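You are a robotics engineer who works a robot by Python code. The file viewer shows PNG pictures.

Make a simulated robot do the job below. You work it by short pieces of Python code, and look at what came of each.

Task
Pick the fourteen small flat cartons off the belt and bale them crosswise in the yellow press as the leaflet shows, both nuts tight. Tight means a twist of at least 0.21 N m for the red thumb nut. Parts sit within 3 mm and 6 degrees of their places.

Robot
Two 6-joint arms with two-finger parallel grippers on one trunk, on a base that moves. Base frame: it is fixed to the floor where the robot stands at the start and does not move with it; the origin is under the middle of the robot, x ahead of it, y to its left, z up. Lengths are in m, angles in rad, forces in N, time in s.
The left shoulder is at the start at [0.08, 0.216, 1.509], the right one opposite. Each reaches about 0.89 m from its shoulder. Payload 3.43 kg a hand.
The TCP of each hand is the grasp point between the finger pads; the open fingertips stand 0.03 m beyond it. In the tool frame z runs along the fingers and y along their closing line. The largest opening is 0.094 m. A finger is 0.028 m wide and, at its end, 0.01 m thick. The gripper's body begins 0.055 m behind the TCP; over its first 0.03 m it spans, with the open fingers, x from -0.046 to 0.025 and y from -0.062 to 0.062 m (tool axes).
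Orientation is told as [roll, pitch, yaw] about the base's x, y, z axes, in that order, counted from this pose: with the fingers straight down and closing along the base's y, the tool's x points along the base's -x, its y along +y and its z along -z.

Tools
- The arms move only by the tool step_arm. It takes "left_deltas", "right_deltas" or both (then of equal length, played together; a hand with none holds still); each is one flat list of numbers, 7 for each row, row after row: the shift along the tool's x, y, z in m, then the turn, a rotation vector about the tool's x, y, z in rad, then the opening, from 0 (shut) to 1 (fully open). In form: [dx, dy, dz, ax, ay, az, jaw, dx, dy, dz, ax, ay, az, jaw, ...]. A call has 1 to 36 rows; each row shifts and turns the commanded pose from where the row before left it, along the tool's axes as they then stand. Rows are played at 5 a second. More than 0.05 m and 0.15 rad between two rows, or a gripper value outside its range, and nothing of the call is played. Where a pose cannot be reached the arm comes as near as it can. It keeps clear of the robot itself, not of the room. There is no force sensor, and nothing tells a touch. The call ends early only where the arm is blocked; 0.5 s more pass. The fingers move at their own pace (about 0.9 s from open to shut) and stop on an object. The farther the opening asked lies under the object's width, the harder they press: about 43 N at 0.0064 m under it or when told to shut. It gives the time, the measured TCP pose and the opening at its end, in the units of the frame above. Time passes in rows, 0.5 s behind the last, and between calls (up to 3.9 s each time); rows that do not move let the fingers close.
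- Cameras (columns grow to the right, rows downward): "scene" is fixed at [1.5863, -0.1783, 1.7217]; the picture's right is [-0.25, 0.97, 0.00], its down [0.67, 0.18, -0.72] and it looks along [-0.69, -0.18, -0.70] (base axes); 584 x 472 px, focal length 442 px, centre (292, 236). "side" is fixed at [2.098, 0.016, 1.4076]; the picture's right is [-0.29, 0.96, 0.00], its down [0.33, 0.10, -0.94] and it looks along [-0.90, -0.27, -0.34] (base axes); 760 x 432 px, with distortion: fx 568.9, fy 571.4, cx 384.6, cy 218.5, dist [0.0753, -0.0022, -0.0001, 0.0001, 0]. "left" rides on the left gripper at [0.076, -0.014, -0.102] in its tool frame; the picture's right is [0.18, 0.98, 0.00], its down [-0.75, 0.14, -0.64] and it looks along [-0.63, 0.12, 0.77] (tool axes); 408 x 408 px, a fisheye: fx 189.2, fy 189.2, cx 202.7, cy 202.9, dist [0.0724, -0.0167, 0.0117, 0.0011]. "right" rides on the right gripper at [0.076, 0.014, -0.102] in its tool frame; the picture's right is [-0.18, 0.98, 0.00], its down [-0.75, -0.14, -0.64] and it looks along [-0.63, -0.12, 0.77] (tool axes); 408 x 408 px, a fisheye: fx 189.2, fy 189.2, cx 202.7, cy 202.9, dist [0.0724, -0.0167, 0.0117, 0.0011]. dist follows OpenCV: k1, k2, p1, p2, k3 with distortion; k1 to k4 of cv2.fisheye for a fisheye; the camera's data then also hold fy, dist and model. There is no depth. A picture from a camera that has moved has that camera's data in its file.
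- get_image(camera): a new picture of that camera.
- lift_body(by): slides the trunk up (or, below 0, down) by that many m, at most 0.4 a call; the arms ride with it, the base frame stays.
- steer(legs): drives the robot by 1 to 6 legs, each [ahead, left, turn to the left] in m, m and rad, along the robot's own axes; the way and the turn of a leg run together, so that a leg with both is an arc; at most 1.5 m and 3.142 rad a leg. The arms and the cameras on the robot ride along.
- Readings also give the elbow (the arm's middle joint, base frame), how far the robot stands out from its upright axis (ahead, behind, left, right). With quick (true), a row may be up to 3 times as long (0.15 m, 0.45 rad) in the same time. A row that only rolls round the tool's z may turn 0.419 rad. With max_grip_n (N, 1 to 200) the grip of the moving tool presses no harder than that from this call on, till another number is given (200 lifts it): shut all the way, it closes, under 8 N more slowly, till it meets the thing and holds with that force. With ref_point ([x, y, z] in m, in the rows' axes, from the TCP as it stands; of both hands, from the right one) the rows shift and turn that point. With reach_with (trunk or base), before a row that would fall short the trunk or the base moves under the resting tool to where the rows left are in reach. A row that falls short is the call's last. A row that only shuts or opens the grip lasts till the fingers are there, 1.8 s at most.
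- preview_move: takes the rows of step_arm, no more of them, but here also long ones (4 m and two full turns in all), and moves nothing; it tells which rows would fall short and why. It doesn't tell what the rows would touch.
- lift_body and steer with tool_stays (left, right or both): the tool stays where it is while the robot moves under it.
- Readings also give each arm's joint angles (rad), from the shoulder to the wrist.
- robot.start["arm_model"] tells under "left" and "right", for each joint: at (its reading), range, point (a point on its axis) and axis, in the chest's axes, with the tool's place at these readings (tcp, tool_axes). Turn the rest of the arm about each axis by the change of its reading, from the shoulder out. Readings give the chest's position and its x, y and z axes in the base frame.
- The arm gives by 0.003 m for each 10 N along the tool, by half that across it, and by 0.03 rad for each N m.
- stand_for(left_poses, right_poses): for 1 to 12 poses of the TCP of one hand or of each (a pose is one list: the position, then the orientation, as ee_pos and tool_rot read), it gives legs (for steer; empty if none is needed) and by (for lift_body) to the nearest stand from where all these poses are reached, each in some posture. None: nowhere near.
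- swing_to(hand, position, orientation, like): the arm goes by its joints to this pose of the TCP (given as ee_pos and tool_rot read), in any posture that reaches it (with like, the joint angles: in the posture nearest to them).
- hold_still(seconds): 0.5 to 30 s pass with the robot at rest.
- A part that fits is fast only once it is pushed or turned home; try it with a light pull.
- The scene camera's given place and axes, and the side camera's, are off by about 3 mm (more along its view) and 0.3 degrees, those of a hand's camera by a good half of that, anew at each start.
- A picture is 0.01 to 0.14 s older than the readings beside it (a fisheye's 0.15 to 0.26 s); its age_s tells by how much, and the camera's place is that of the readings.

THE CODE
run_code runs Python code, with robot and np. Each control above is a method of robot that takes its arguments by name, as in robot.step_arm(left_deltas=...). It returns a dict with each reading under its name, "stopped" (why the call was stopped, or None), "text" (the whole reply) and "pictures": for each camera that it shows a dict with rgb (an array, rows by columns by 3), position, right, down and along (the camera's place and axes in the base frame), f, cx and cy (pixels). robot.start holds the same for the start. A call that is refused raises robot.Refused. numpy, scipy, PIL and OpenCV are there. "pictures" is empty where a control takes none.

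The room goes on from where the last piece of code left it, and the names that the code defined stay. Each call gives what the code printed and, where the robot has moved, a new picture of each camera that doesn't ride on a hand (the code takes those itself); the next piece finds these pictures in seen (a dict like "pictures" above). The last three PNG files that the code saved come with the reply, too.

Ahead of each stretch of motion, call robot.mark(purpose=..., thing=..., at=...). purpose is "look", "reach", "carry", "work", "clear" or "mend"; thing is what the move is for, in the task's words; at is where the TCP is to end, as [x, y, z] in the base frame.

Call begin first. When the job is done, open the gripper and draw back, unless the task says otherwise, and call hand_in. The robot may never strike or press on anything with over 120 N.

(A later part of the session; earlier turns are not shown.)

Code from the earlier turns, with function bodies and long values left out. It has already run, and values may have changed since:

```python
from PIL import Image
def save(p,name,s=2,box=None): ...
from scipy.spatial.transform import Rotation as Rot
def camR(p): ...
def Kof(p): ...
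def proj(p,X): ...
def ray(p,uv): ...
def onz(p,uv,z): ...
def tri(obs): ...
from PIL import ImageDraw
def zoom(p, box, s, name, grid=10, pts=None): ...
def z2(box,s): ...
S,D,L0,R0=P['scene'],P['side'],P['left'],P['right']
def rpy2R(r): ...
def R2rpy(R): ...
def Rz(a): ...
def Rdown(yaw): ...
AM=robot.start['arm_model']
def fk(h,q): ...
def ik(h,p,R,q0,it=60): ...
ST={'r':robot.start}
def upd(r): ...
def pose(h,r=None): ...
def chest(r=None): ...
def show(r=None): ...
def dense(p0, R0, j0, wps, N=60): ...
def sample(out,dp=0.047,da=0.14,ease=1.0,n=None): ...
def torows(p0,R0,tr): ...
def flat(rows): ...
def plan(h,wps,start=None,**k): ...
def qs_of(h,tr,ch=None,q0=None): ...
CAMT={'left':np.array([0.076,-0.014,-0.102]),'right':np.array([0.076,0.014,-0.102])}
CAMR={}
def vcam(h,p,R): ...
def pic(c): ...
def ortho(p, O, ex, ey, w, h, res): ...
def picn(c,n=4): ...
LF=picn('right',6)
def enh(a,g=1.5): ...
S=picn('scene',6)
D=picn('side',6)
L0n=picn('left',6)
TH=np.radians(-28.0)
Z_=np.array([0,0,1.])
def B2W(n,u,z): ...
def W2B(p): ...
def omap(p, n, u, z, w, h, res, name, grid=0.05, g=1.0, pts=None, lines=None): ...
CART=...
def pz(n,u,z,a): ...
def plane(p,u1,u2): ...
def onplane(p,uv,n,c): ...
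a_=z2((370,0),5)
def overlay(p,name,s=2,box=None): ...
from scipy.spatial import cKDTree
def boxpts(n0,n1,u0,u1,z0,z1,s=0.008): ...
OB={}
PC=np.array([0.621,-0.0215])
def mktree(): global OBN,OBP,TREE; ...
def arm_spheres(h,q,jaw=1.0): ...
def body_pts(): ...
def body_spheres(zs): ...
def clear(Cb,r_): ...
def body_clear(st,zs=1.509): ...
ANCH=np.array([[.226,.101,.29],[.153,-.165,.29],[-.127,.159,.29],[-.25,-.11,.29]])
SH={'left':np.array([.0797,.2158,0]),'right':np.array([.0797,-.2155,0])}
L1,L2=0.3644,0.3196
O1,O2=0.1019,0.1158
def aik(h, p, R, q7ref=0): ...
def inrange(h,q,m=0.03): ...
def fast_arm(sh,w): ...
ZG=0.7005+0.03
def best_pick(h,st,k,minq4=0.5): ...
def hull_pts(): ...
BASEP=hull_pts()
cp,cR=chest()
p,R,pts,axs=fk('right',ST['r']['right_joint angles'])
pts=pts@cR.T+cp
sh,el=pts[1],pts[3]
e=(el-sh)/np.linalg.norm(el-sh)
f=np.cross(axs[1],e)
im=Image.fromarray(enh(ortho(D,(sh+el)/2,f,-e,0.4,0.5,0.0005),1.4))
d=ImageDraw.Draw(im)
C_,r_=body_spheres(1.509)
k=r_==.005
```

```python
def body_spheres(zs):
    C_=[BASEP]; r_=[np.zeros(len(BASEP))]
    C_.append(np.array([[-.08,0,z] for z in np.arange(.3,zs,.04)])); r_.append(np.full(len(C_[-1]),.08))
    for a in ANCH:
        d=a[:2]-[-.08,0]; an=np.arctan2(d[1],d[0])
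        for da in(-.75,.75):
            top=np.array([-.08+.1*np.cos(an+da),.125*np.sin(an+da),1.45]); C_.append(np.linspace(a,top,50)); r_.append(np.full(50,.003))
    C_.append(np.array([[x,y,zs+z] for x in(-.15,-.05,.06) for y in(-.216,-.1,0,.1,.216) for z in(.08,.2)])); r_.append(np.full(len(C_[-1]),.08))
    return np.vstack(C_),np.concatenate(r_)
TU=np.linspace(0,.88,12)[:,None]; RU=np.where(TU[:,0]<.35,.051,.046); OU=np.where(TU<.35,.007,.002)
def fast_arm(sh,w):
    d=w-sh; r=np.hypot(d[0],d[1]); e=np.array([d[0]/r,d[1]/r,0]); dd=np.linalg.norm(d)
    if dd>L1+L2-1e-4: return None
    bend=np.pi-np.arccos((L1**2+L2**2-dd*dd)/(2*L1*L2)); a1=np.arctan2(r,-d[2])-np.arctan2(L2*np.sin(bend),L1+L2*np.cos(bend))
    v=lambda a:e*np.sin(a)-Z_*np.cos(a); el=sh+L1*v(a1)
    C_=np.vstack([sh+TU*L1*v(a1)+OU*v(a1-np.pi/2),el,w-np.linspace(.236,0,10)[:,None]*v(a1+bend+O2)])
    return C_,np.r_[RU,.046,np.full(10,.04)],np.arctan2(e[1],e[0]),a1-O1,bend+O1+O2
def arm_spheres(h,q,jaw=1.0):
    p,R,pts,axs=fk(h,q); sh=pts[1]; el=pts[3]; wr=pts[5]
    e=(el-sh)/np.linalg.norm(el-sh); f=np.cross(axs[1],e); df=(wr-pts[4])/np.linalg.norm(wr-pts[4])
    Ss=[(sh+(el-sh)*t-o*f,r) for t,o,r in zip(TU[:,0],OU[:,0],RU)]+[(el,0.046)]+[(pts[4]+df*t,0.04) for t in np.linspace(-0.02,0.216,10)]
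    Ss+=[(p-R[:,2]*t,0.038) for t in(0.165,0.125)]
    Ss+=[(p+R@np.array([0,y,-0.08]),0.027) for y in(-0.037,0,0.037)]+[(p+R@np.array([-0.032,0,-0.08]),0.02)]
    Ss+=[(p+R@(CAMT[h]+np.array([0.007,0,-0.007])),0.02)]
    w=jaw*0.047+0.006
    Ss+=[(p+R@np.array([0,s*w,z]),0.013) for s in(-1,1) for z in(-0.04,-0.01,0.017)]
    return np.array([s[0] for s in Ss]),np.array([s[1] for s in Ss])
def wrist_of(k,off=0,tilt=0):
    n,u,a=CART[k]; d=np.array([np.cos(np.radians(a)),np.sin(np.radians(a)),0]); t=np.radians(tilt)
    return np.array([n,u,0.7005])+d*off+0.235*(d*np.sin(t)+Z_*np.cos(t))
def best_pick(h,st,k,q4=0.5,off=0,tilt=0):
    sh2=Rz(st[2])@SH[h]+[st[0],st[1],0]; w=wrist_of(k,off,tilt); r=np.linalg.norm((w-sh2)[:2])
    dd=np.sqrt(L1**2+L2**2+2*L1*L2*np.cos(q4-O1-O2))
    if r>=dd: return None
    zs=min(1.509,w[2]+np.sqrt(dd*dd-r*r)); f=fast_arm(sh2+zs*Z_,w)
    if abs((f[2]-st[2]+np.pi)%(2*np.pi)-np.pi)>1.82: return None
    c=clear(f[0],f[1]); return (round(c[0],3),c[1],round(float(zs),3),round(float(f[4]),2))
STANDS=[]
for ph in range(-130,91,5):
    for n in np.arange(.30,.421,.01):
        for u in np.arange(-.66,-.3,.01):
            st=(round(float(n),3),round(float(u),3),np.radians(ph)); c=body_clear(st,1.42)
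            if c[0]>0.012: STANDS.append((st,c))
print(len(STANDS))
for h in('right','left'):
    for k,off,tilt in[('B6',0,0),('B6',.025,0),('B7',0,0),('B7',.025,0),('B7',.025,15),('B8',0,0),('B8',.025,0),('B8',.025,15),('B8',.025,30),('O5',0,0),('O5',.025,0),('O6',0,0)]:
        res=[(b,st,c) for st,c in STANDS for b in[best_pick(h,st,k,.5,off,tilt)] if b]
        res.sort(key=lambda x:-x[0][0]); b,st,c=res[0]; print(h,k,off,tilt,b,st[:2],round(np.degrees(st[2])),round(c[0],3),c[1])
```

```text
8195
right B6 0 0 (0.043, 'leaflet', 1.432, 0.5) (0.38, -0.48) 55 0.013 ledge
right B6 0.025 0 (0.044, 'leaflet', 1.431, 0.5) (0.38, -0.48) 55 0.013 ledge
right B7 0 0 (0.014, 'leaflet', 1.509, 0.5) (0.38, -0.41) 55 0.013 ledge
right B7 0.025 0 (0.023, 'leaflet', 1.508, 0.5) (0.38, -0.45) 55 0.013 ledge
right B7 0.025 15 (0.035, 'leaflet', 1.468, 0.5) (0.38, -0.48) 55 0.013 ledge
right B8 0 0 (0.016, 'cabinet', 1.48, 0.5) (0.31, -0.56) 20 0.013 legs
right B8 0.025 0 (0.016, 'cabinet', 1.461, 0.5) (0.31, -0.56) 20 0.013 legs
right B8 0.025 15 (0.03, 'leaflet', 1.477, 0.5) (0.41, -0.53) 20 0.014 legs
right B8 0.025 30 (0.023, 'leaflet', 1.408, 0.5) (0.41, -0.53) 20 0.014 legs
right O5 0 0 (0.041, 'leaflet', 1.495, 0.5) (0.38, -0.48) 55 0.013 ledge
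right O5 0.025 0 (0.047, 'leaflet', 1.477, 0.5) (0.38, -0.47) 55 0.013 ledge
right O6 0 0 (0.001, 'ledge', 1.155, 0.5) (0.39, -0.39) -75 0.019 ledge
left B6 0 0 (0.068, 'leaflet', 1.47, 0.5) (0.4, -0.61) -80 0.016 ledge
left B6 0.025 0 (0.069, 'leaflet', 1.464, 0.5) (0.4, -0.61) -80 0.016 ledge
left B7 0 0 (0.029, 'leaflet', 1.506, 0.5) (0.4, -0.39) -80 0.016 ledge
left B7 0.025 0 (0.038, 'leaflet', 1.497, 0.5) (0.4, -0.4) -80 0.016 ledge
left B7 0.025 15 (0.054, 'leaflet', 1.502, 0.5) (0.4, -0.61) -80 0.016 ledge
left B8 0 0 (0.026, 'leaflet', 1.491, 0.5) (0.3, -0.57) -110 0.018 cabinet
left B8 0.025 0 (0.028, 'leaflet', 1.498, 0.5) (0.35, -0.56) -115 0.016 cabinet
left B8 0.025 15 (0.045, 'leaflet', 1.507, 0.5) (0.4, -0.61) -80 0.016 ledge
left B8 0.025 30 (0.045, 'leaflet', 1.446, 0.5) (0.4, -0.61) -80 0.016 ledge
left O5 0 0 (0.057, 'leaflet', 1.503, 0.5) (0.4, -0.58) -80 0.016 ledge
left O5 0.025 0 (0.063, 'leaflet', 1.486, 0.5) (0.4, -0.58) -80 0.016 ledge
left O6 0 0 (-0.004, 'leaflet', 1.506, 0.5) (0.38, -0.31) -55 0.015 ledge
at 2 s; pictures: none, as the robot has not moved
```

```python
LOW=np.unique(OBP[OBP[:,2]<0.3][:,:2].round(3),axis=0)
TRI=0.223*np.array([[np.cos(a),np.sin(a)] for a in np.radians([60,180,300])])
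def base_clear(st):
    q=(LOW-st[:2])@Rz(st[2])[:2,:2]; ds=[]; ins=np.ones(len(q),bool)
    for i in range(3):
        a,b=TRI[i],TRI[(i+1)%3]; e=b-a; t=np.clip((q-a)@e/(e@e),0,1); ds.append(np.linalg.norm(q-a-t[:,None]*e,axis=1)); ins&=(e[0]*(q[:,1]-a[1])-e[1]*(q[:,0]-a[0]))>0
    d=np.min(ds,0); d[ins]*=-1; return float(d.min()-0.123)
def body_clear(st,zs=1.509):
    C_,r_=body_spheres(zs); c=clear(C_@Rz(st[2]).T+[st[0],st[1],0],r_); b=base_clear(np.array(st))
    return c if c[0]<b else (b,'base',-1)
STANDS=[(st,c) for st,c in STANDS if base_clear(np.array(st))>0.012]; print(len(STANDS))
for h in('right','left'):
    for k,off,tilt in[('B6',0,0),('B7',0,0),('B7',.025,0),('B7',.025,15),('B8',0,0),('B8',.025,0),('B8',.025,15),('B8',.025,30),('O5',0,0),('O5',.025,0)]:
        res=[(b,st,c) for st,c in STANDS for b in[best_pick(h,st,k,.5,off,tilt)] if b]
        res.sort(key=lambda x:-x[0][0]); seenph=[]
        for b,st,c in res:
            if any(abs(st[2]-x)<0.4 for x in seenph): continue
            seenph.append(st[2]); print(h,k,off,tilt,b,st[:2],round(np.degrees(st[2])),round(c[0],3),c[1])
            if len(seenph)==2: break
```

```text
5426
right B6 0 0 (0.038, 'leaflet', 1.415, 0.5) (0.38, -0.43) 55 0.013 ledge
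right B6 0 0 (0.025, 'leaflet', 1.404, 0.5) (0.41, -0.35) 30 0.014 ledge
right B7 0 0 (0.014, 'leaflet', 1.509, 0.5) (0.38, -0.41) 55 0.013 ledge
right B7 0 0 (0.005, 'leaflet', 1.507, 0.5) (0.41, -0.34) 30 0.014 ledge
right B7 0.025 0 (0.023, 'leaflet', 1.502, 0.5) (0.38, -0.43) 55 0.013 ledge
right B7 0.025 0 (0.014, 'leaflet', 1.492, 0.5) (0.41, -0.34) 30 0.014 ledge
right B7 0.025 15 (0.031, 'leaflet', 1.452, 0.5) (0.38, -0.43) 55 0.013 ledge
right B7 0.025 15 (0.02, 'leaflet', 1.444, 0.5) (0.41, -0.35) 30 0.014 ledge
right B8 0 0 (-0.003, 'leaflet', 1.488, 0.5) (0.39, -0.4) 45 0.012 ledge
right B8 0 0 (-0.005, 'cabinet', 1.131, 0.5) (0.34, -0.44) -50 0.051 ledge
right B8 0.025 0 (0.006, 'leaflet', 1.471, 0.5) (0.38, -0.43) 55 0.013 ledge
right B8 0.025 0 (-0.003, 'leaflet', 1.468, 0.5) (0.41, -0.35) 30 0.014 ledge
right B8 0.025 15 (0.013, 'leaflet', 1.421, 0.5) (0.38, -0.43) 55 0.013 ledge
right B8 0.025 15 (0.003, 'leaflet', 1.415, 0.5) (0.41, -0.35) 30 0.014 ledge
right B8 0.025 30 (-0.004, 'leaflet', 1.347, 0.5) (0.38, -0.43) 55 0.013 ledge
right B8 0.025 30 (-0.009, 'ledge', 1.082, 0.5) (0.32, -0.44) -10 0.071 legs
right O5 0 0 (0.041, 'leaflet', 1.493, 0.5) (0.38, -0.43) 55 0.013 ledge
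right O5 0 0 (0.036, 'leaflet', 1.483, 0.5) (0.37, -0.48) 80 0.016 ledge
right O5 0.025 0 (0.046, 'leaflet', 1.476, 0.5) (0.38, -0.43) 55 0.013 ledge
right O5 0.025 0 (0.04, 'leaflet', 1.465, 0.5) (0.37, -0.48) 80 0.016 ledge
left B6 0 0 (0.048, 'leaflet', 1.406, 0.5) (0.4, -0.38) -80 0.016 ledge
left B6 0 0 (0.015, 'leaflet', 1.359, 0.5) (0.38, -0.44) -55 0.015 ledge
left B7 0 0 (0.029, 'leaflet', 1.502, 0.5) (0.4, -0.38) -80 0.016 ledge
left B7 0 0 (0.011, 'leaflet', 1.47, 0.5) (0.38, -0.44) -55 0.015 ledge
left B7 0.025 0 (0.036, 'leaflet', 1.488, 0.5) (0.4, -0.38) -80 0.016 ledge
left B7 0.025 0 (0.017, 'leaflet', 1.454, 0.5) (0.38, -0.44) -55 0.015 ledge
left B7 0.025 15 (0.044, 'leaflet', 1.44, 0.5) (0.4, -0.38) -80 0.016 ledge
left B7 0.025 15 (0.018, 'leaflet', 1.399, 0.5) (0.38, -0.44) -55 0.015 ledge
left B8 0 0 (0.018, 'leaflet', 1.479, 0.5) (0.3, -0.54) -115 0.036 cabinet
left B8 0 0 (0.01, 'leaflet', 1.454, 0.5) (0.4, -0.38) -80 0.016 ledge
left B8 0.025 0 (0.019, 'leaflet', 1.467, 0.5) (0.31, -0.54) -115 0.036 cabinet
left B8 0.025 0 (0.016, 'leaflet', 1.44, 0.5) (0.4, -0.38) -80 0.016 ledge
left B8 0.025 15 (0.019, 'leaflet', 1.388, 0.5) (0.4, -0.38) -80 0.016 ledge
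left B8 0.025 15 (0.01, 'cabinet', 1.414, 0.5) (0.32, -0.54) -115 0.035 cabinet
left B8 0.025 30 (-0.01, 'leaflet', 1.311, 0.5) (0.4, -0.38) -80 0.016 ledge
left B8 0.025 30 (-0.012, 'cabinet', 1.312, 0.5) (0.33, -0.49) -120 0.036 ledge
left O5 0 0 (0.056, 'leaflet', 1.501, 0.5) (0.4, -0.38) -80 0.016 ledge
left O5 0 0 (0.039, 'leaflet', 1.476, 0.5) (0.38, -0.44) -55 0.015 ledge
left O5 0.025 0 (0.062, 'leaflet', 1.484, 0.5) (0.4, -0.38) -80 0.016 ledge
left O5 0.025 0 (0.042, 'leaflet', 1.457, 0.5) (0.38, -0.44) -55 0.015 ledge
at 2 s; pictures: none, as the robot has not moved
```

```python
LT=dict(L0n); LT.update(position=CAMT['left'],right=CAMR['left'][:,0],down=CAMR['left'][:,1],along=CAMR['left'][:,2])
X_=np.array([1.,0,0]); Y_=np.array([0,1.,0])
im=Image.fromarray(enh(ortho(LT,[0.025,0,-0.08],Y_,Z_,0.15,0.08,0.0001),2.2)); d=ImageDraw.Draw(im)
for y in np.arange(-.07,.071,.01): d.line([750+y/1e-4,0,750+y/1e-4,12],fill=(255,255,0)); d.text((752+y/1e-4,12),'%.2f'%y,fill=(255,255,0))
for z in np.arange(-.12,-.04,.01): d.line([0,400-(z+.08)/1e-4,12,400-(z+.08)/1e-4],fill=(255,255,0)); d.text((14,400-(z+.08)/1e-4),'%.2f'%z,fill=(255,255,0))
im.save('a.png')
def boxedges(x0,x1,y0,y1,z0,z1,n=8):
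    o=[]
    for t in np.linspace(0,1,n):
        for a in(0,1):
            for b in(0,1):
                o+=[[x0+(x1-x0)*t,(y0,y1)[a],(z0,z1)[b]],[(x0,x1)[a],y0+(y1-y0)*t,(z0,z1)[b]],[(x0,x1)[a],(y0,y1)[b],z0+(z1-z0)*t]]
    return np.array(o)
fp=np.vstack([boxedges(-.014,.014,s*.0472,s*.0572,0,.03,2) for s in(-1,1)])
L2_=dict(LT); L2_['rgb']=enh(LT['rgb'],1.8)
zoom(L2_,(60,130,340,260),5,'b.png',pts=proj(LT,fp))
for a in(0.3,0.45,0.614,0.8,1.0):
    print(a,robot.preview_move(left_deltas=[0,0,0,0,0,a,1])['text'])
```

```text
0.3 every row is in reach
0.45 every row is in reach
0.614 every row is in reach
0.8 every row is in reach
1.0 every row is in reach
at 2 s; pictures: scene, side, a.png, b.png
```

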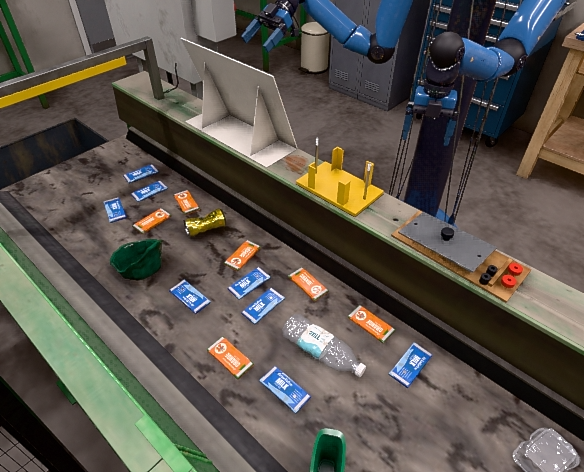

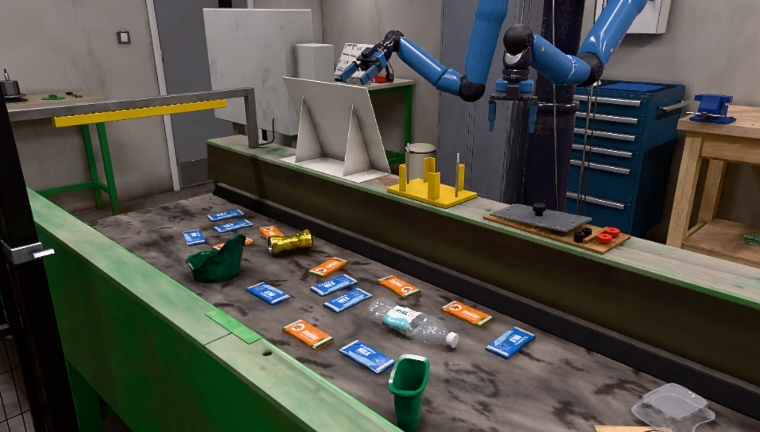

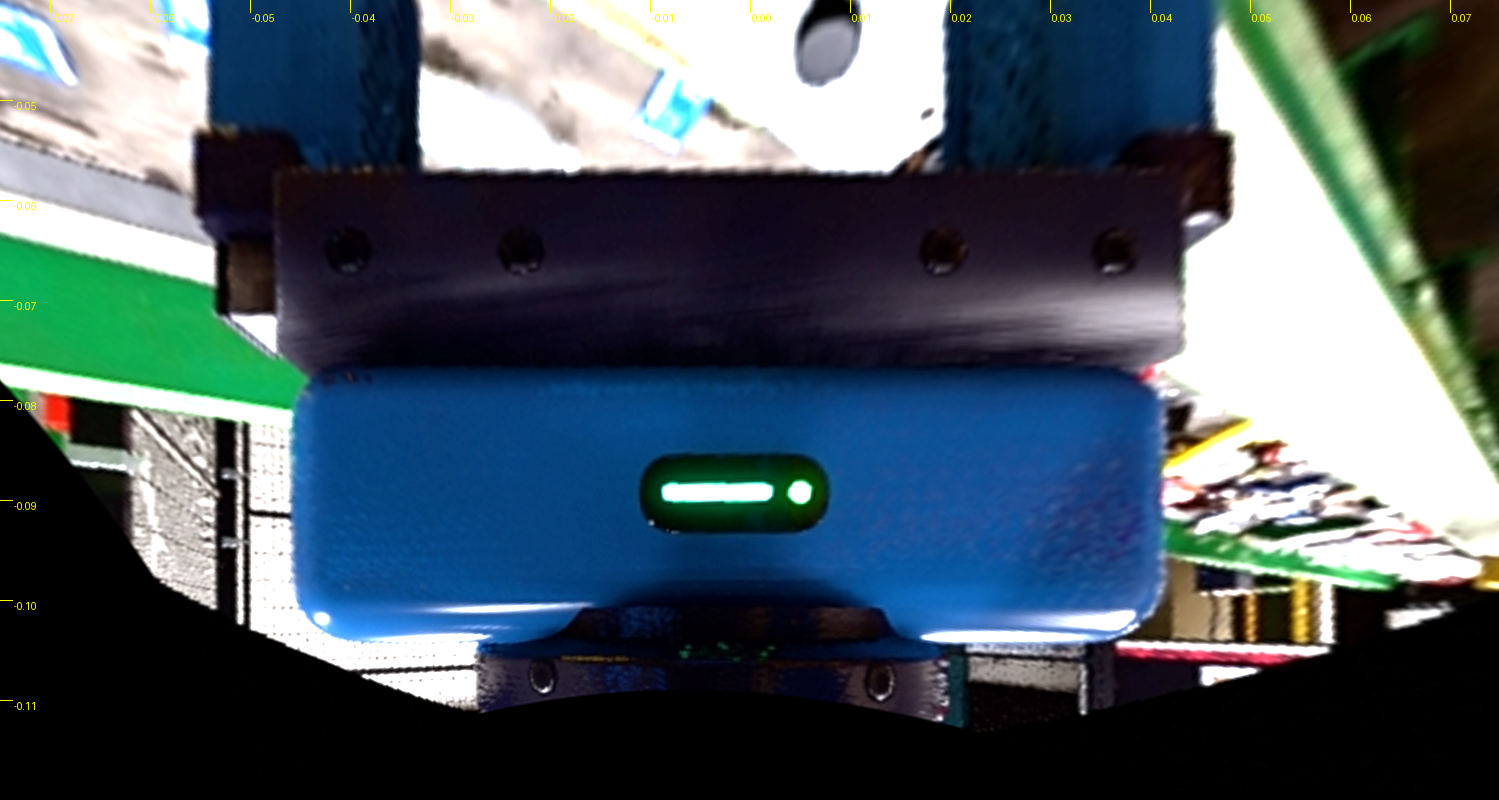

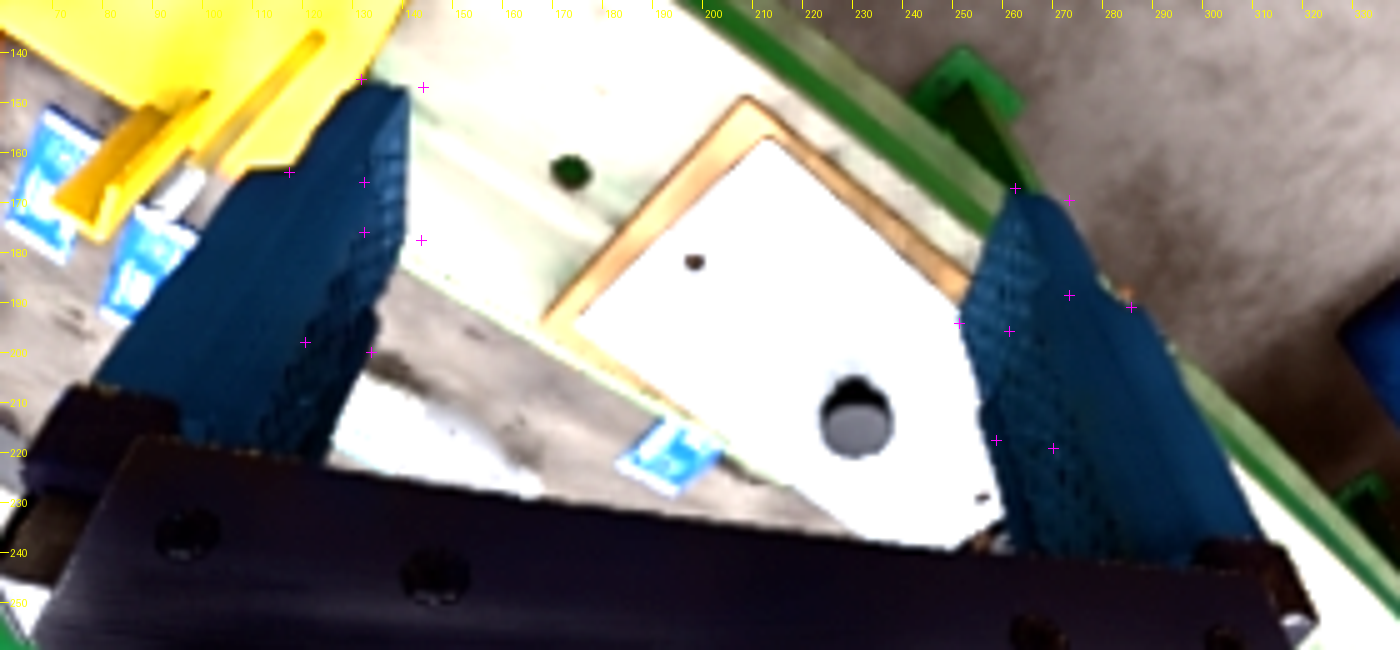

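```python
for h,p in(('right',LF),('left',L0n)):
    pp,RR=pose(h); print(h,RR.T@(p['position']-pp),Rot.from_matrix((RR.T@camR(p)).T@CAMR[h]).as_rotvec())
    cp,cR=chest(); f=fk(h,ST['r'][h+'_joint angles']); print('   fk-read',cR@f[0]+cp-pp)
RB=Rz(TH)   # belt axes in base frame
def stand_now(r=None):
    cp,cR=chest(r); b=W2B(cp); return np.array([b[0],b[1],np.arctan2(cR[1,0],cR[0,0])-TH]),cp[2]
def chest_of(st,zs): return B2W(st[0],st[1],zs),Rz(st[2]+TH)
def Rcam(a):  # fingers down, camera side (tool +x) towards belt azimuth a (deg)
    return Rdown(TH+np.radians(a)-np.pi)
def arm_clear(h,q,ch,jaw=1.0,part=slice(None)):
    C_,r_=arm_spheres(h,q,jaw); C_=W2B(C_@ch[1].T+ch[0]); return clear(C_[part],r_[part])
for st in[(0.385,0.21,np.radians(-65)),(0.385,0.24,np.radians(-68)),(0.39,0.26,np.radians(-72))]:
    print(st,body_clear(st),Rz(st[2])@SH['left']+[st[0],st[1],0])
    for k in['B1','O1','B2','O2','O3','B3','B4','O4','B5']: print('   ',k,best_pick('left',st,k,.6))
```

```text
right [ 0.0761  0.0123 -0.1018] [-0.0004 -0.0043 -0.0005]
   fk-read [ 0.0003 -0.0005  0.001 ]
left [ 0.0745 -0.0147 -0.1011] [ 0.     -0.0001 -0.    ]
   fk-read [-0.0013  0.0014  0.0004]
(0.385, 0.21, np.float64(-1.1344640137963142)) (0.014716191087738886, 'ledge', 247) [0.6143 0.229  0.    ]
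    B1 (0.075, 'tray', 1.509, 0.86)
    O1 (0.04, 'tray', 1.509, 1.15)
    B2 (0.099, 'junk', 1.379, 0.6)
    O2 (0.157, 'junk', 1.302, 0.6)
    O3 (0.057, 'posts', 1.509, 0.94)
    B3 (0.115, 'posts', 1.455, 0.6)
    B4 (0.085, 'posts', 1.428, 0.6)
    O4 (0.053, 'posts', 1.393, 0.6)
    B5 (0.068, 'posts', 1.169, 0.6)
(0.385, 0.24, np.float64(-1.1868238913561442)) (0.017100142097074594, 'ledge', 247) [0.6149 0.2469 0.    ]
    B1 (0.072, 'tray', 1.509, 0.91)
    O1 (0.04, 'tray', 1.509, 1.16)
    B2 (0.099, 'junk', 1.379, 0.6)
    O2 (0.156, 'junk', 1.294, 0.6)
    O3 (0.062, 'posts', 1.509, 0.9)
    B3 (0.118, 'posts', 1.447, 0.6)
    B4 (0.085, 'posts', 1.416, 0.6)
    O4 (0.051, 'posts', 1.377, 0.6)
    B5 (0.067, 'posts', 1.136, 0.6)
(0.39, 0.26, np.float64(-1.2566370614359172)) (0.01589401526376753, 'ledge', 247) [0.6199 0.2509 0.    ]
    B1 None
    O1 (0.04, 'tray', 1.509, 1.17)
    B2 (0.099, 'junk', 1.384, 0.6)
    O2 (0.157, 'junk', 1.299, 0.6)
    O3 (0.064, 'posts', 1.509, 0.9)
    B3 (0.121, 'posts', 1.449, 0.6)
    B4 (0.088, 'posts', 1.417, 0.6)
    O4 (0.052, 'posts', 1.376, 0.6)
    B5 (0.072, 'posts', 1.14, 0.6)
at 2 s; pictures: none, as the robot has not moved
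```

```python
omap(L0n,0.3,0.6,0.0,2.4,1.4,0.002,'a.png',0.1,1.3)
SA=np.array([0.385,0.21,np.radians(-65)])
def grasp_pose(k,cam,off=0.02,z=ZG):
    n,u,a=CART[k]; d=np.array([np.cos(np.radians(cam)),np.sin(np.radians(cam)),0])
    return B2W(n-off*d[0],u-off*d[1],z),Rcam(cam)
pg,Rg=grasp_pose('B3',180,z=1.02)
cA=chest_of(SA,1.509); cN=chest()
pL=cN[0]+cN[1]@cA[1].T@(pg-cA[0]); RL=cN[1]@cA[1].T@Rg; print(pL,R2rpy(RL))
trL=plan('left',[dict(p=[0.56,0.2,1.10],R=Rdown(R2rpy(RL)[2]/2),r=0.25),dict(p=pL,R=RL)])
pR=np.array([0.25,-0.43,1.02]); trR=plan('right',[dict(p=pR,R=Rdown(-0.5))],n=len(trL))
def check(h,tr,ch=None,q0=None,verbose=True,part=slice(None)):
    ch=ch or chest(); Q,E=qs_of(h,tr,ch,q0); cl=[arm_clear(h,q,ch,t[2],part) for q,t in zip(Q,tr)]; k=int(np.argmin([c[0] for c in cl]))
    rg=np.array(AM[h]['range']); mg=np.minimum(Q-rg[:,0],rg[:,1]-Q); mg[:,2]=9
    if verbose: print(h,'rows',len(tr),'ikerr %.4f'%E.max(),'clear %.3f'%cl[k][0],cl[k][1:],'row',k,'margins',mg.min(0).round(2),'maxdq',np.abs(np.diff(np.vstack([q0 if q0 is not None else ST['r'][h+'_joint angles'],Q]),axis=0)).max(0).round(2),'qend',Q[-1].round(2))
    return Q,E,cl
QL,_,_=check('left',trL); QR,_,_=check('right',trR)
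def twist_path(st,leg,n=25):
    out=[]
    for t in np.linspace(0,1,n):
        th=leg[2]*t; k=np.sinc(th/2/np.pi); d=Rz(st[2]+th/2)@[leg[0]*t*k,leg[1]*t*k,0]; out.append(np.array([st[0]+d[0],st[1]+d[1],st[2]+th]))
    return out
def leg_to(st,goal):
    th=goal[2]-st[2]; d=Rz(-st[2]-th/2)@[goal[0]-st[0],goal[1]-st[1],0]/np.sinc(th/2/np.pi); return [float(d[0]),float(d[1]),float(th)]
def check_drive(path,qL,qR,zs=1.509):
    res=[(body_clear(s,zs),arm_clear('left',qL,chest_of(s,zs)),arm_clear('right',qR,chest_of(s,zs))) for s in path]
    for i,nm in enumerate(('body','left','right')):
        k=int(np.argmin([r[i][0] for r in res])); print('  ',nm,'%.3f'%res[k][i][0],res[k][i][1:],'at',path[k].round(2))
s0,_=stand_now(); S1=np.array([0.25,0.2,SA[2]]); leg=leg_to(s0,S1); print(s0,leg)
check_drive(twist_path(s0,leg)+twist_path(S1,leg_to(S1,SA)),QL[-1],QR[-1])
```

```text
[0.4418 0.4701 1.02  ] [ 0.0002 -0.0001  1.1345]
left rows 14 ikerr 0.0212 clear 0.113 ('rods', 32) row 0 margins [1.26 1.4  9.   0.85 2.86 0.   2.37] maxdq [0.1  0.05 0.   0.08 0.   0.04 0.02] qend [ 0.61  0.26  0.    1.61 -0.   -1.87  0.52]
right rows 14 ikerr 0.0000 clear 0.127 ('leaflet', 35) row 0 margins [0.24 0.95 9.   0.3  2.01 0.07 2.16] maxdq [0.07 0.03 0.   0.04 0.08 0.04 0.05] qend [ 0.9  -0.2   0.    2.14 -0.   -1.93 -0.4 ]
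[-0.0002 -0.0003  0.4887] [0.19432177094476263, 0.3013553676625548, -1.6231562043547265]
   body 0.015 ('ledge', 247) at [ 0.38  0.21 -1.13]
   left 0.060 ('tray', 32) at [ 0.05  0.12 -0.12]
   right 0.135 ('leaflet', 28) at [-0.   -0.    0.49]
at 2 s; pictures: a.png
```

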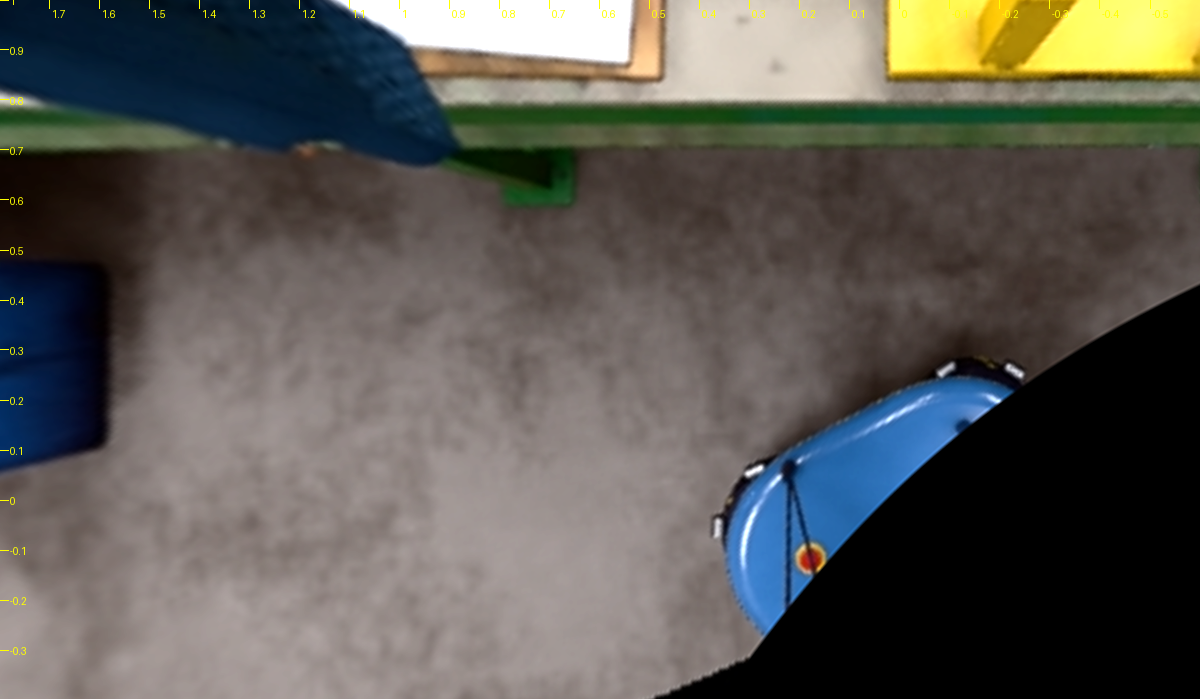

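```python
trL=plan('left',[dict(p=[0.60,0.15,1.06],R=Rdown(R2rpy(RL)[2]*0.45),r=0.25),dict(p=pL,R=RL)])
trR=plan('right',[dict(p=pR,R=Rdown(-0.5))],n=len(trL))
QL,E,_=check('left',trL); QR,_,_=check('right',trR)
S1=np.array([0.22,0.19,np.radians(-50)]); leg=leg_to(s0,S1); print(leg)
check_drive(twist_path(s0,leg)+twist_path(S1,leg_to(S1,SA)),QL[-1],QR[-1])
rl,rr=flat(torows(*pose('left'),trL)),flat(torows(*pose('right'),trR))
t=robot.preview_move(left_deltas=rl,right_deltas=rr)['text']; print(t)
if E.max()<0.001 and 'every row' in t:
    robot.mark(purpose='reach',thing='first blue carton',at=[float(x) for x in pg])
    upd(robot.step_arm(left_deltas=rl,right_deltas=rr)); show(); print(pL,R2rpy(RL))
    V1=picn('left',3); V1['r']=ST['r']
    upd(robot.steer(legs=[leg])); show(); print(ST['r']['text']); print(stand_now(),S1)
    V2=picn('left',3); V2['r']=ST['r']; save(V1,'a.png',2.5); save(V2,'b.png',2.5)
```

```text
left rows 15 ikerr 0.0000 clear 0.109 ('rods', 32) row 0 margins [1.26 1.4  9.   0.92 2.86 0.02 2.36] maxdq [0.1  0.04 0.   0.04 0.   0.02 0.02] qend [ 0.61  0.26  0.    1.61 -0.   -1.87  0.52]
right rows 15 ikerr 0.0000 clear 0.127 ('leaflet', 35) row 0 margins [0.24 0.95 9.   0.3  2.01 0.07 2.16] maxdq [0.07 0.03 0.   0.04 0.07 0.04 0.05] qend [ 0.9  -0.2   0.    2.14 -0.   -1.93 -0.4 ]
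[0.19448573735947364, 0.2475059990595695, -1.3613568165555772]
   body 0.015 ('ledge', 247) at [ 0.38  0.21 -1.13]
   left 0.060 ('tray', 32) at [ 0.06  0.12 -0.08]
   right 0.135 ('leaflet', 28) at [-0.   -0.    0.49]
every row is in reach
t 6.2 stopped None base [-0.001, -0.0044, -0.001] chest [-0.0002, -0.0003, 1.509]
  left [0.4388, 0.4719, 1.0204] [0.0, 0.004, 1.136] w 0.0944 q [0.621, 0.255, 0.0, 1.616, 0.002, -1.871, 0.515]
  right [0.2505, -0.4297, 1.0201] [-0.003, -0.003, -0.505] w 0.0942 q [0.899, -0.204, 0.0, 2.138, 0.0, -1.929, -0.394]
[0.4418 0.4701 1.02  ] [ 0.0002 -0.0001  1.1345]
t 9.8 stopped None base [0.2863, 0.065, -1.357] chest [0.2857, 0.0641, 1.5079]
  left [0.8402, -0.2627, 1.0198] [0.003, 0.003, -0.218] w 0.0944 q [0.62, 0.255, 0.0, 1.616, 0.0, -1.873, 0.517]
  right [-0.082, -0.2728, 1.0187] [-0.002, -0.005, -1.859] w 0.0942 q [0.901, -0.204, 0.0, 2.138, 0.0, -1.929, -0.394]
time_s: 9.8
left_ee_pos: [0.8402, -0.2627, 1.0198]
left_tool_rot: [0.003, 0.003, -0.218]
left_gripper_width: 0.0944
left_joint angles: [0.62, 0.255, 0.0, 1.616, 0.0, -1.873, 0.517]
left_elbow: [0.6077, -0.0529, 1.1642]
right_ee_pos: [-0.082, -0.2728, 1.0187]
right_tool_rot: [-0.002, -0.005, -1.859]
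right_gripper_width: 0.0942
right_joint angles: [0.901, -0.204, 0.0, 2.138, 0.0, -1.929, -0.394]
right_elbow: [0.1151, -0.0308, 1.1466]
trunk travel left (down, up): [-0.84, 0.0]
robot x, y, heading: [0.2863, 0.065, -1.357]
stands out: [0.503, 0.367, 0.525, 0.492]
chest position: [0.2857, 0.0641, 1.5079]
chest axes: [[0.215, -0.9766, -0.0009], [0.9766, 0.215, -0.0002], [0.0004, -0.0008, 1.0]]
cut short: leg 1
(array([ 0.2222,  0.1907, -0.8654]), np.float64(1.5079)) [ 0.22    0.19   -0.8727]
at 10 s; pictures: scene, side, a.png, b.png
```

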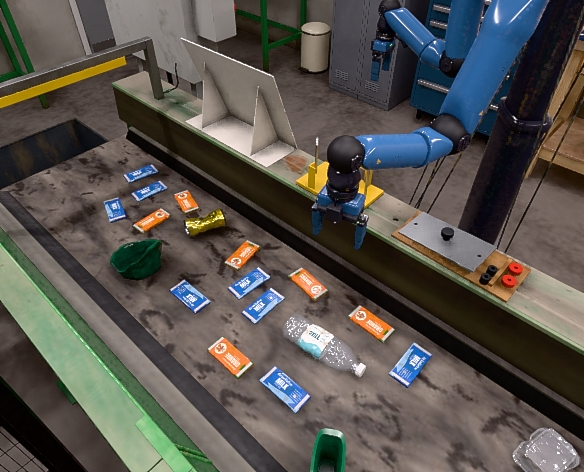

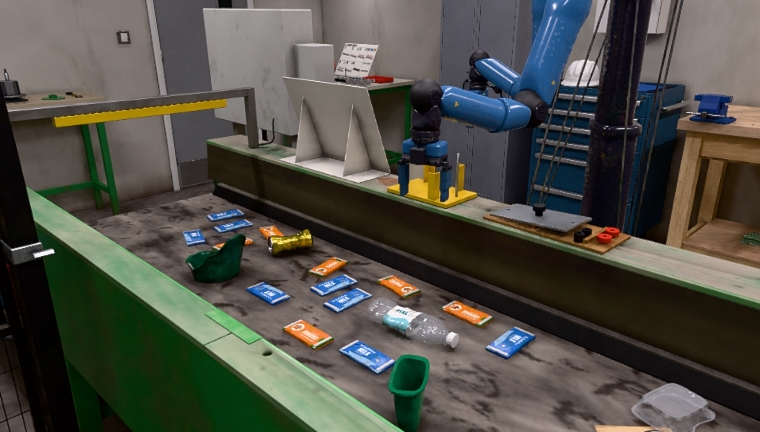

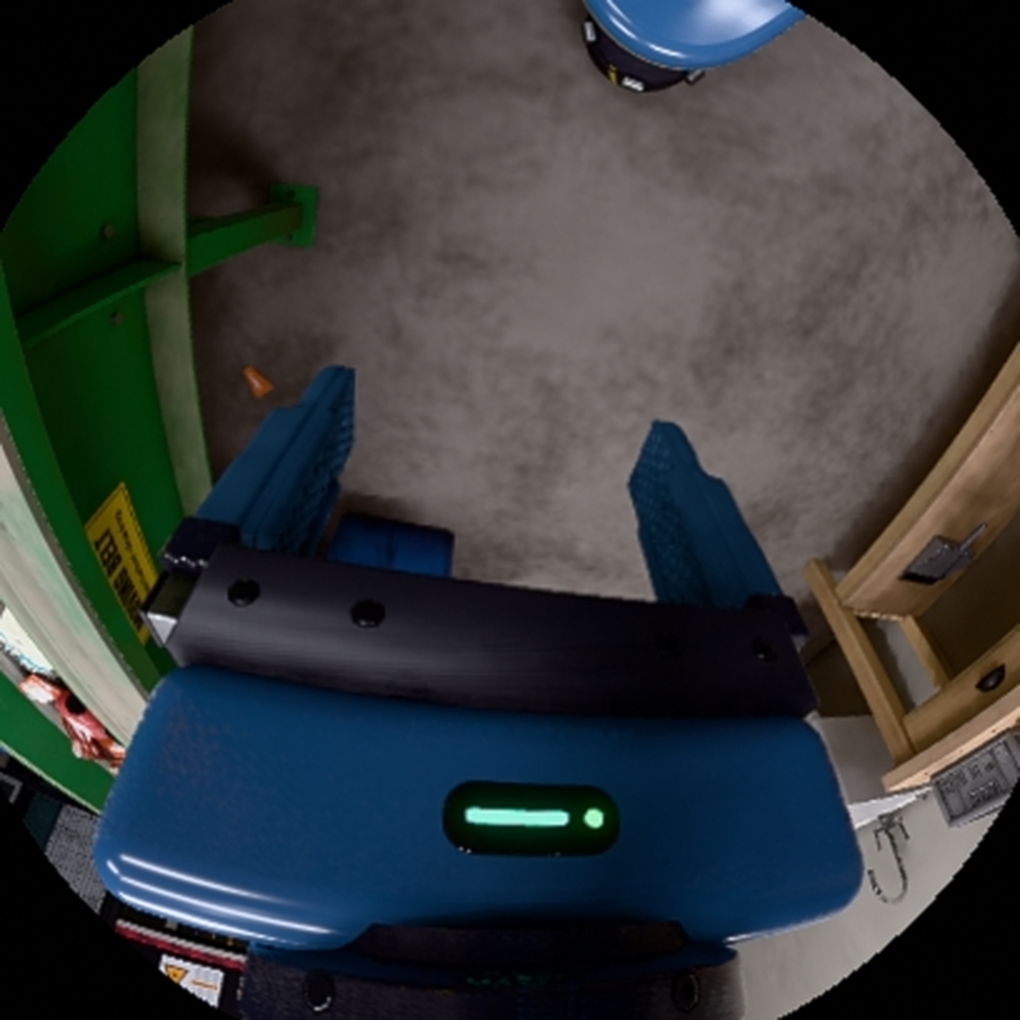

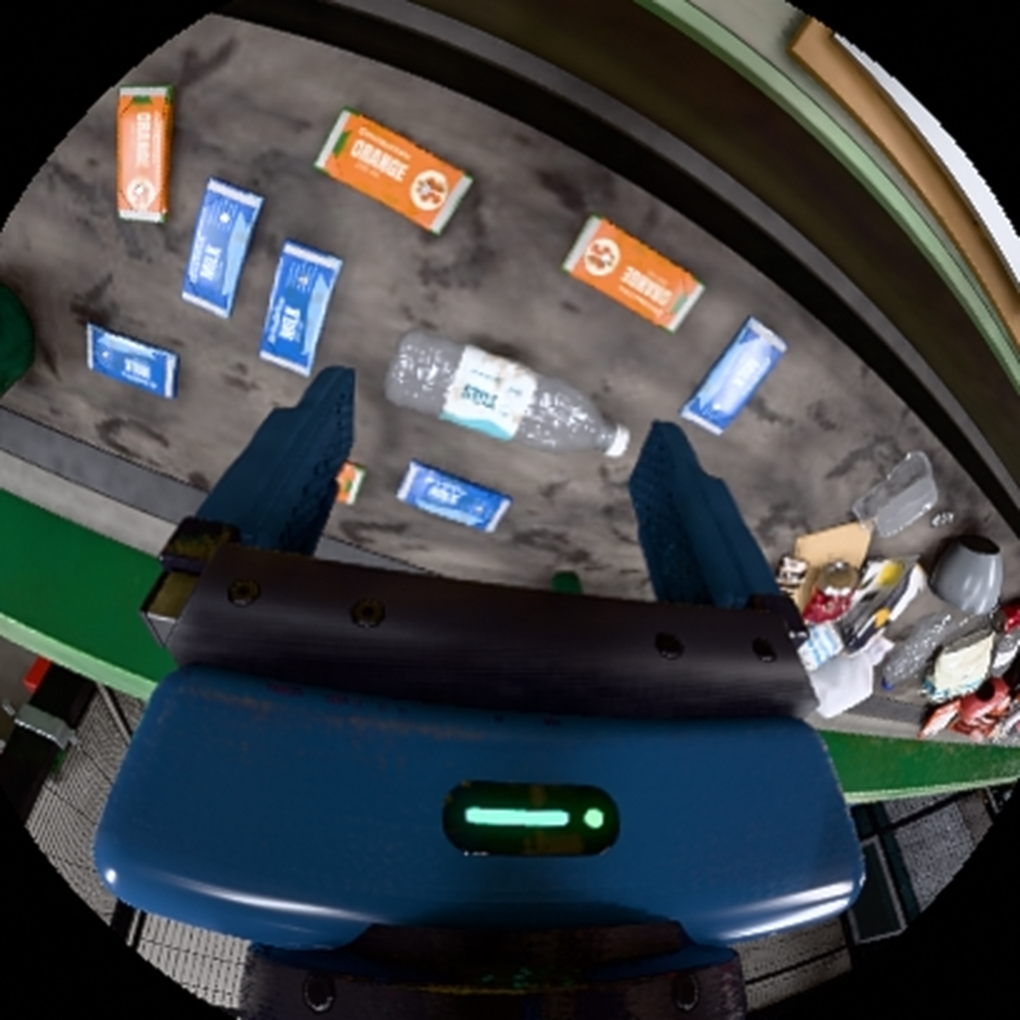

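```python
S2=picn('scene',4); D2=picn('side',4); cp,cR=chest(); CH2=(cp,cR)
C_,r_=body_spheres(1.509); k=r_==.003; W_=C_[k]@cR.T+[cp[0],cp[1],0]
zoom(D2,(520,0,700,240),5,'a.png',pts=proj(D2,W_[::2])); zoom(S2,(400,0,584,270),4.5,'b.png',pts=proj(S2,W_[::2]))
omap(V2,0.95,0.1,0.706,0.8,0.45,0.0005,'c.png',0.05,pts=[v[:2] for v in CART.values()])
```

```text
at 10 s; pictures: a.png, b.png, c.png
```

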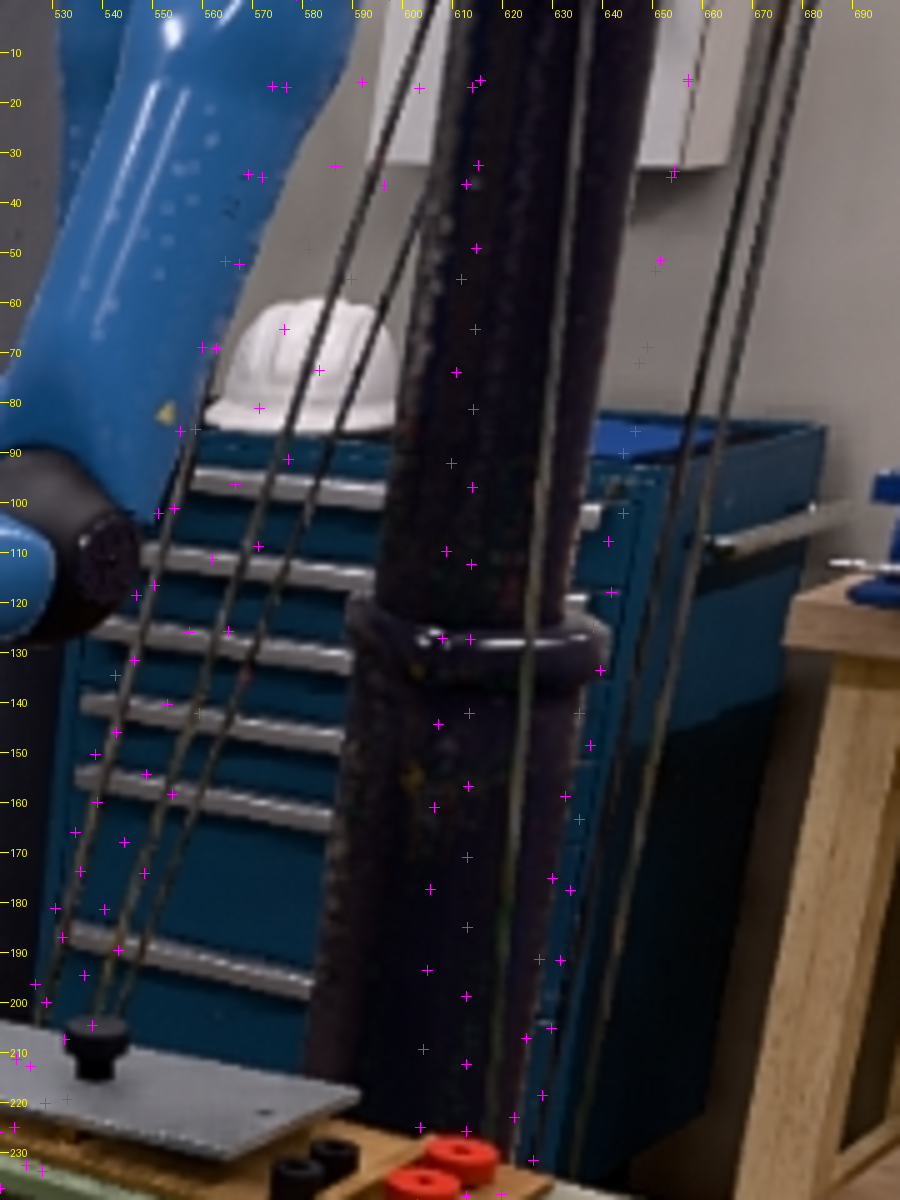

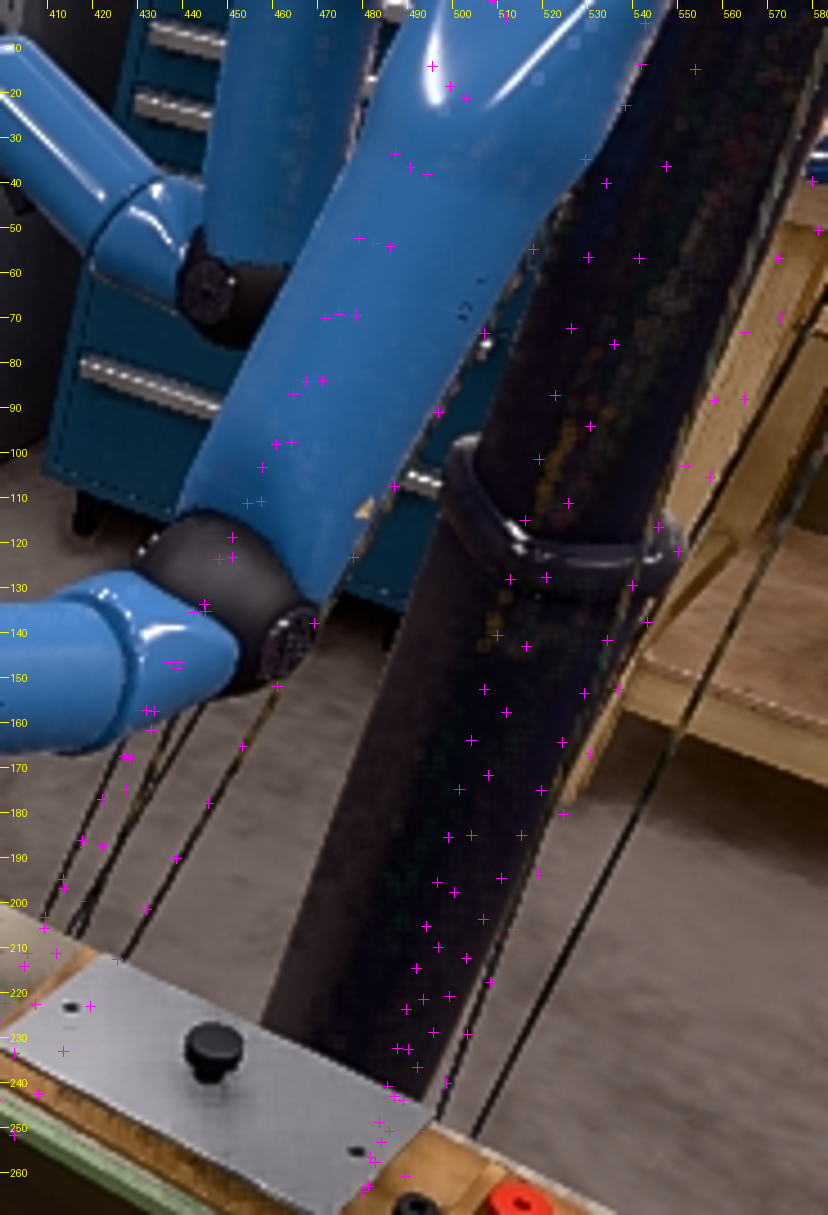

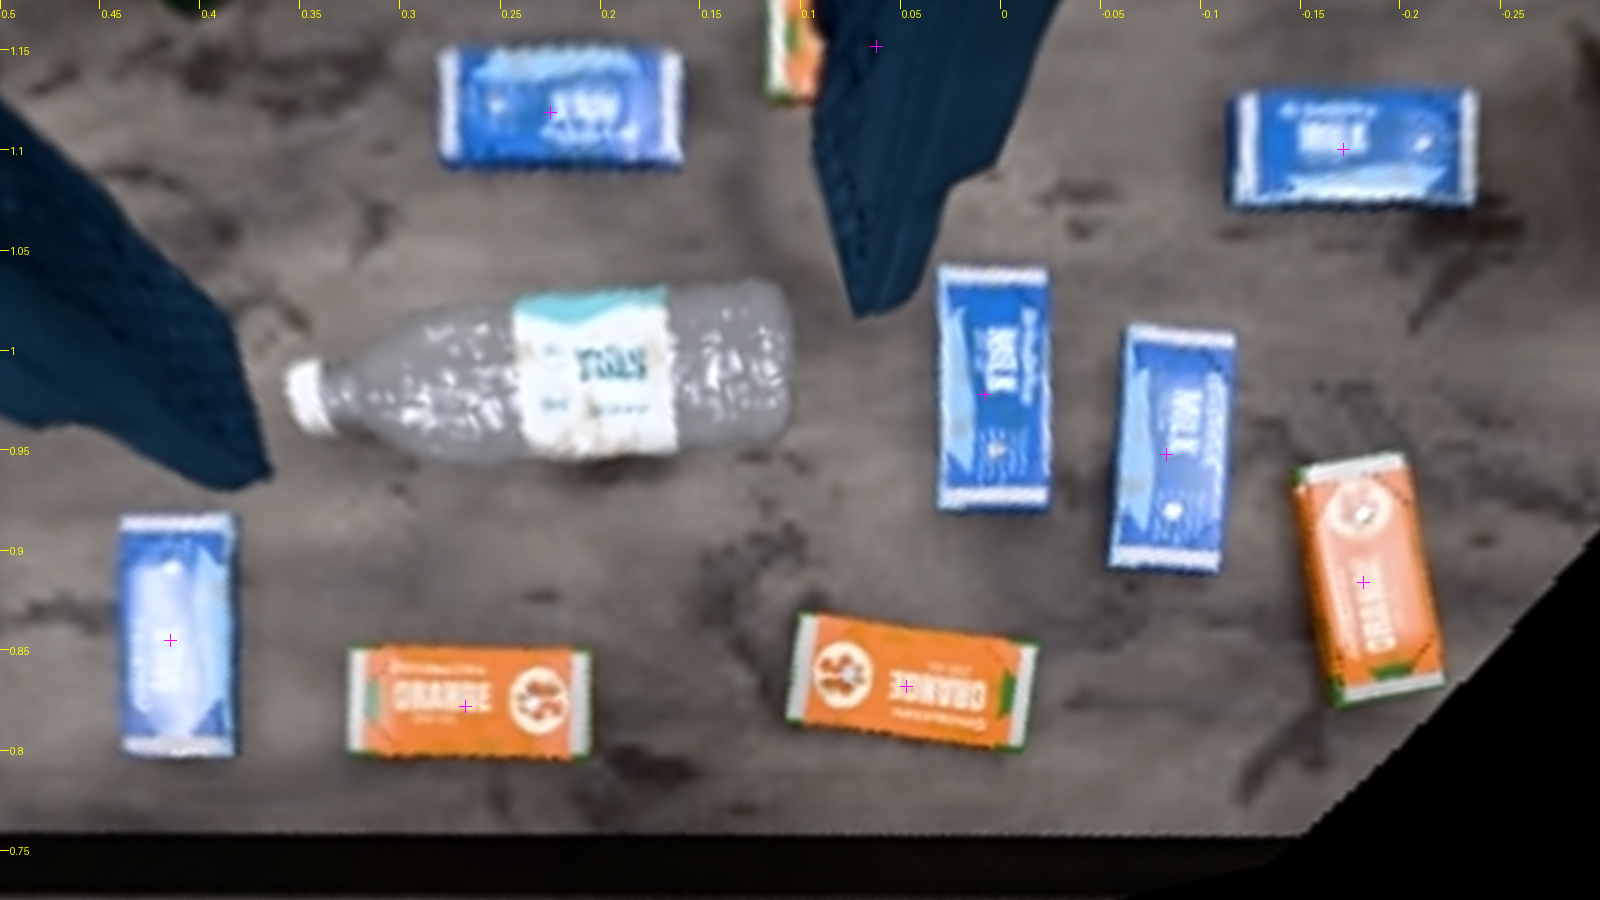

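```python
def plane_c(p,u1,u2,ch):
    n,c=plane(p,u1,u2); o=np.array([ch[0][0],ch[0][1],0]); return ch[1].T@n,c-n@o
I0=(np.zeros(3),np.eye(3))
a1=z2((370,0),5); b1=z2((440,0),5); a2=z2((400,0),4.5); b2=z2((520,0),5)
cands={'s1':[plane_c(S,a1(420,1115),a1(630,400),I0),plane_c(S,a1(405,1112),a1(575,420),I0),plane_c(S,a1(412,1090),a1(680,10),I0)],
'd1':[plane_c(D,b1(707,1070),b1(775,10),I0),plane_c(D,b1(685,1070),b1(750,450),I0),plane_c(D,b1(725,1070),b1(790,400),I0)]}
def fitline(pls):
    out=[];er=0
    for z in(0.47,0.88,1.2):
        A_=np.array([p[0][:2] for p in pls]); b=np.array([p[1]-p[0][2]*z for p in pls]); x=np.linalg.lstsq(A_,b,rcond=None)[0]; out.append(x); er=max(er,np.abs(A_@x-b).max())
    return np.array(out),er
for nm,pl2 in {'w8':[plane_c(S2,a2(125,958),a2(485,340),CH2),plane_c(D2,b2(95,1010),b2(435,10),CH2)],
 'w6':[plane_c(S2,a2(440,1120),a2(820,70),CH2),plane_c(D2,b2(490,1135),b2(585,10),CH2)],
 'w7':[plane_c(S2,a2(475,1135),a2(825,455),CH2),plane_c(D2,b2(575,1170),b2(810,10),CH2)],
 'w7b':[plane_c(S2,a2(475,1135),a2(825,455),CH2),plane_c(D2,b2(540,1160),b2(780,10),CH2)]}.items():
    res=sorted([(fitline(pl2+[s,d])[1],i,j) for i,s in enumerate(cands['s1']) for j,d in enumerate(cands['d1'])])
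    e,i,j=res[0]; print(nm,round(e,4),i,j,fitline(pl2+[cands['s1'][i],cands['d1'][j]])[0].round(3).tolist())
```

```text
w8 0.0039 0 1 [[0.187, 0.114], [0.097, 0.112], [0.026, 0.111]]
w6 0.0038 0 2 [[-0.139, 0.165], [-0.118, 0.149], [-0.101, 0.136]]
w7 0.0029 2 0 [[-0.16, 0.154], [-0.181, 0.131], [-0.198, 0.112]]
w7b 0.0084 0 2 [[-0.141, 0.166], [-0.158, 0.154], [-0.172, 0.145]]
at 10 s; pictures: none, as the robot has not moved
```

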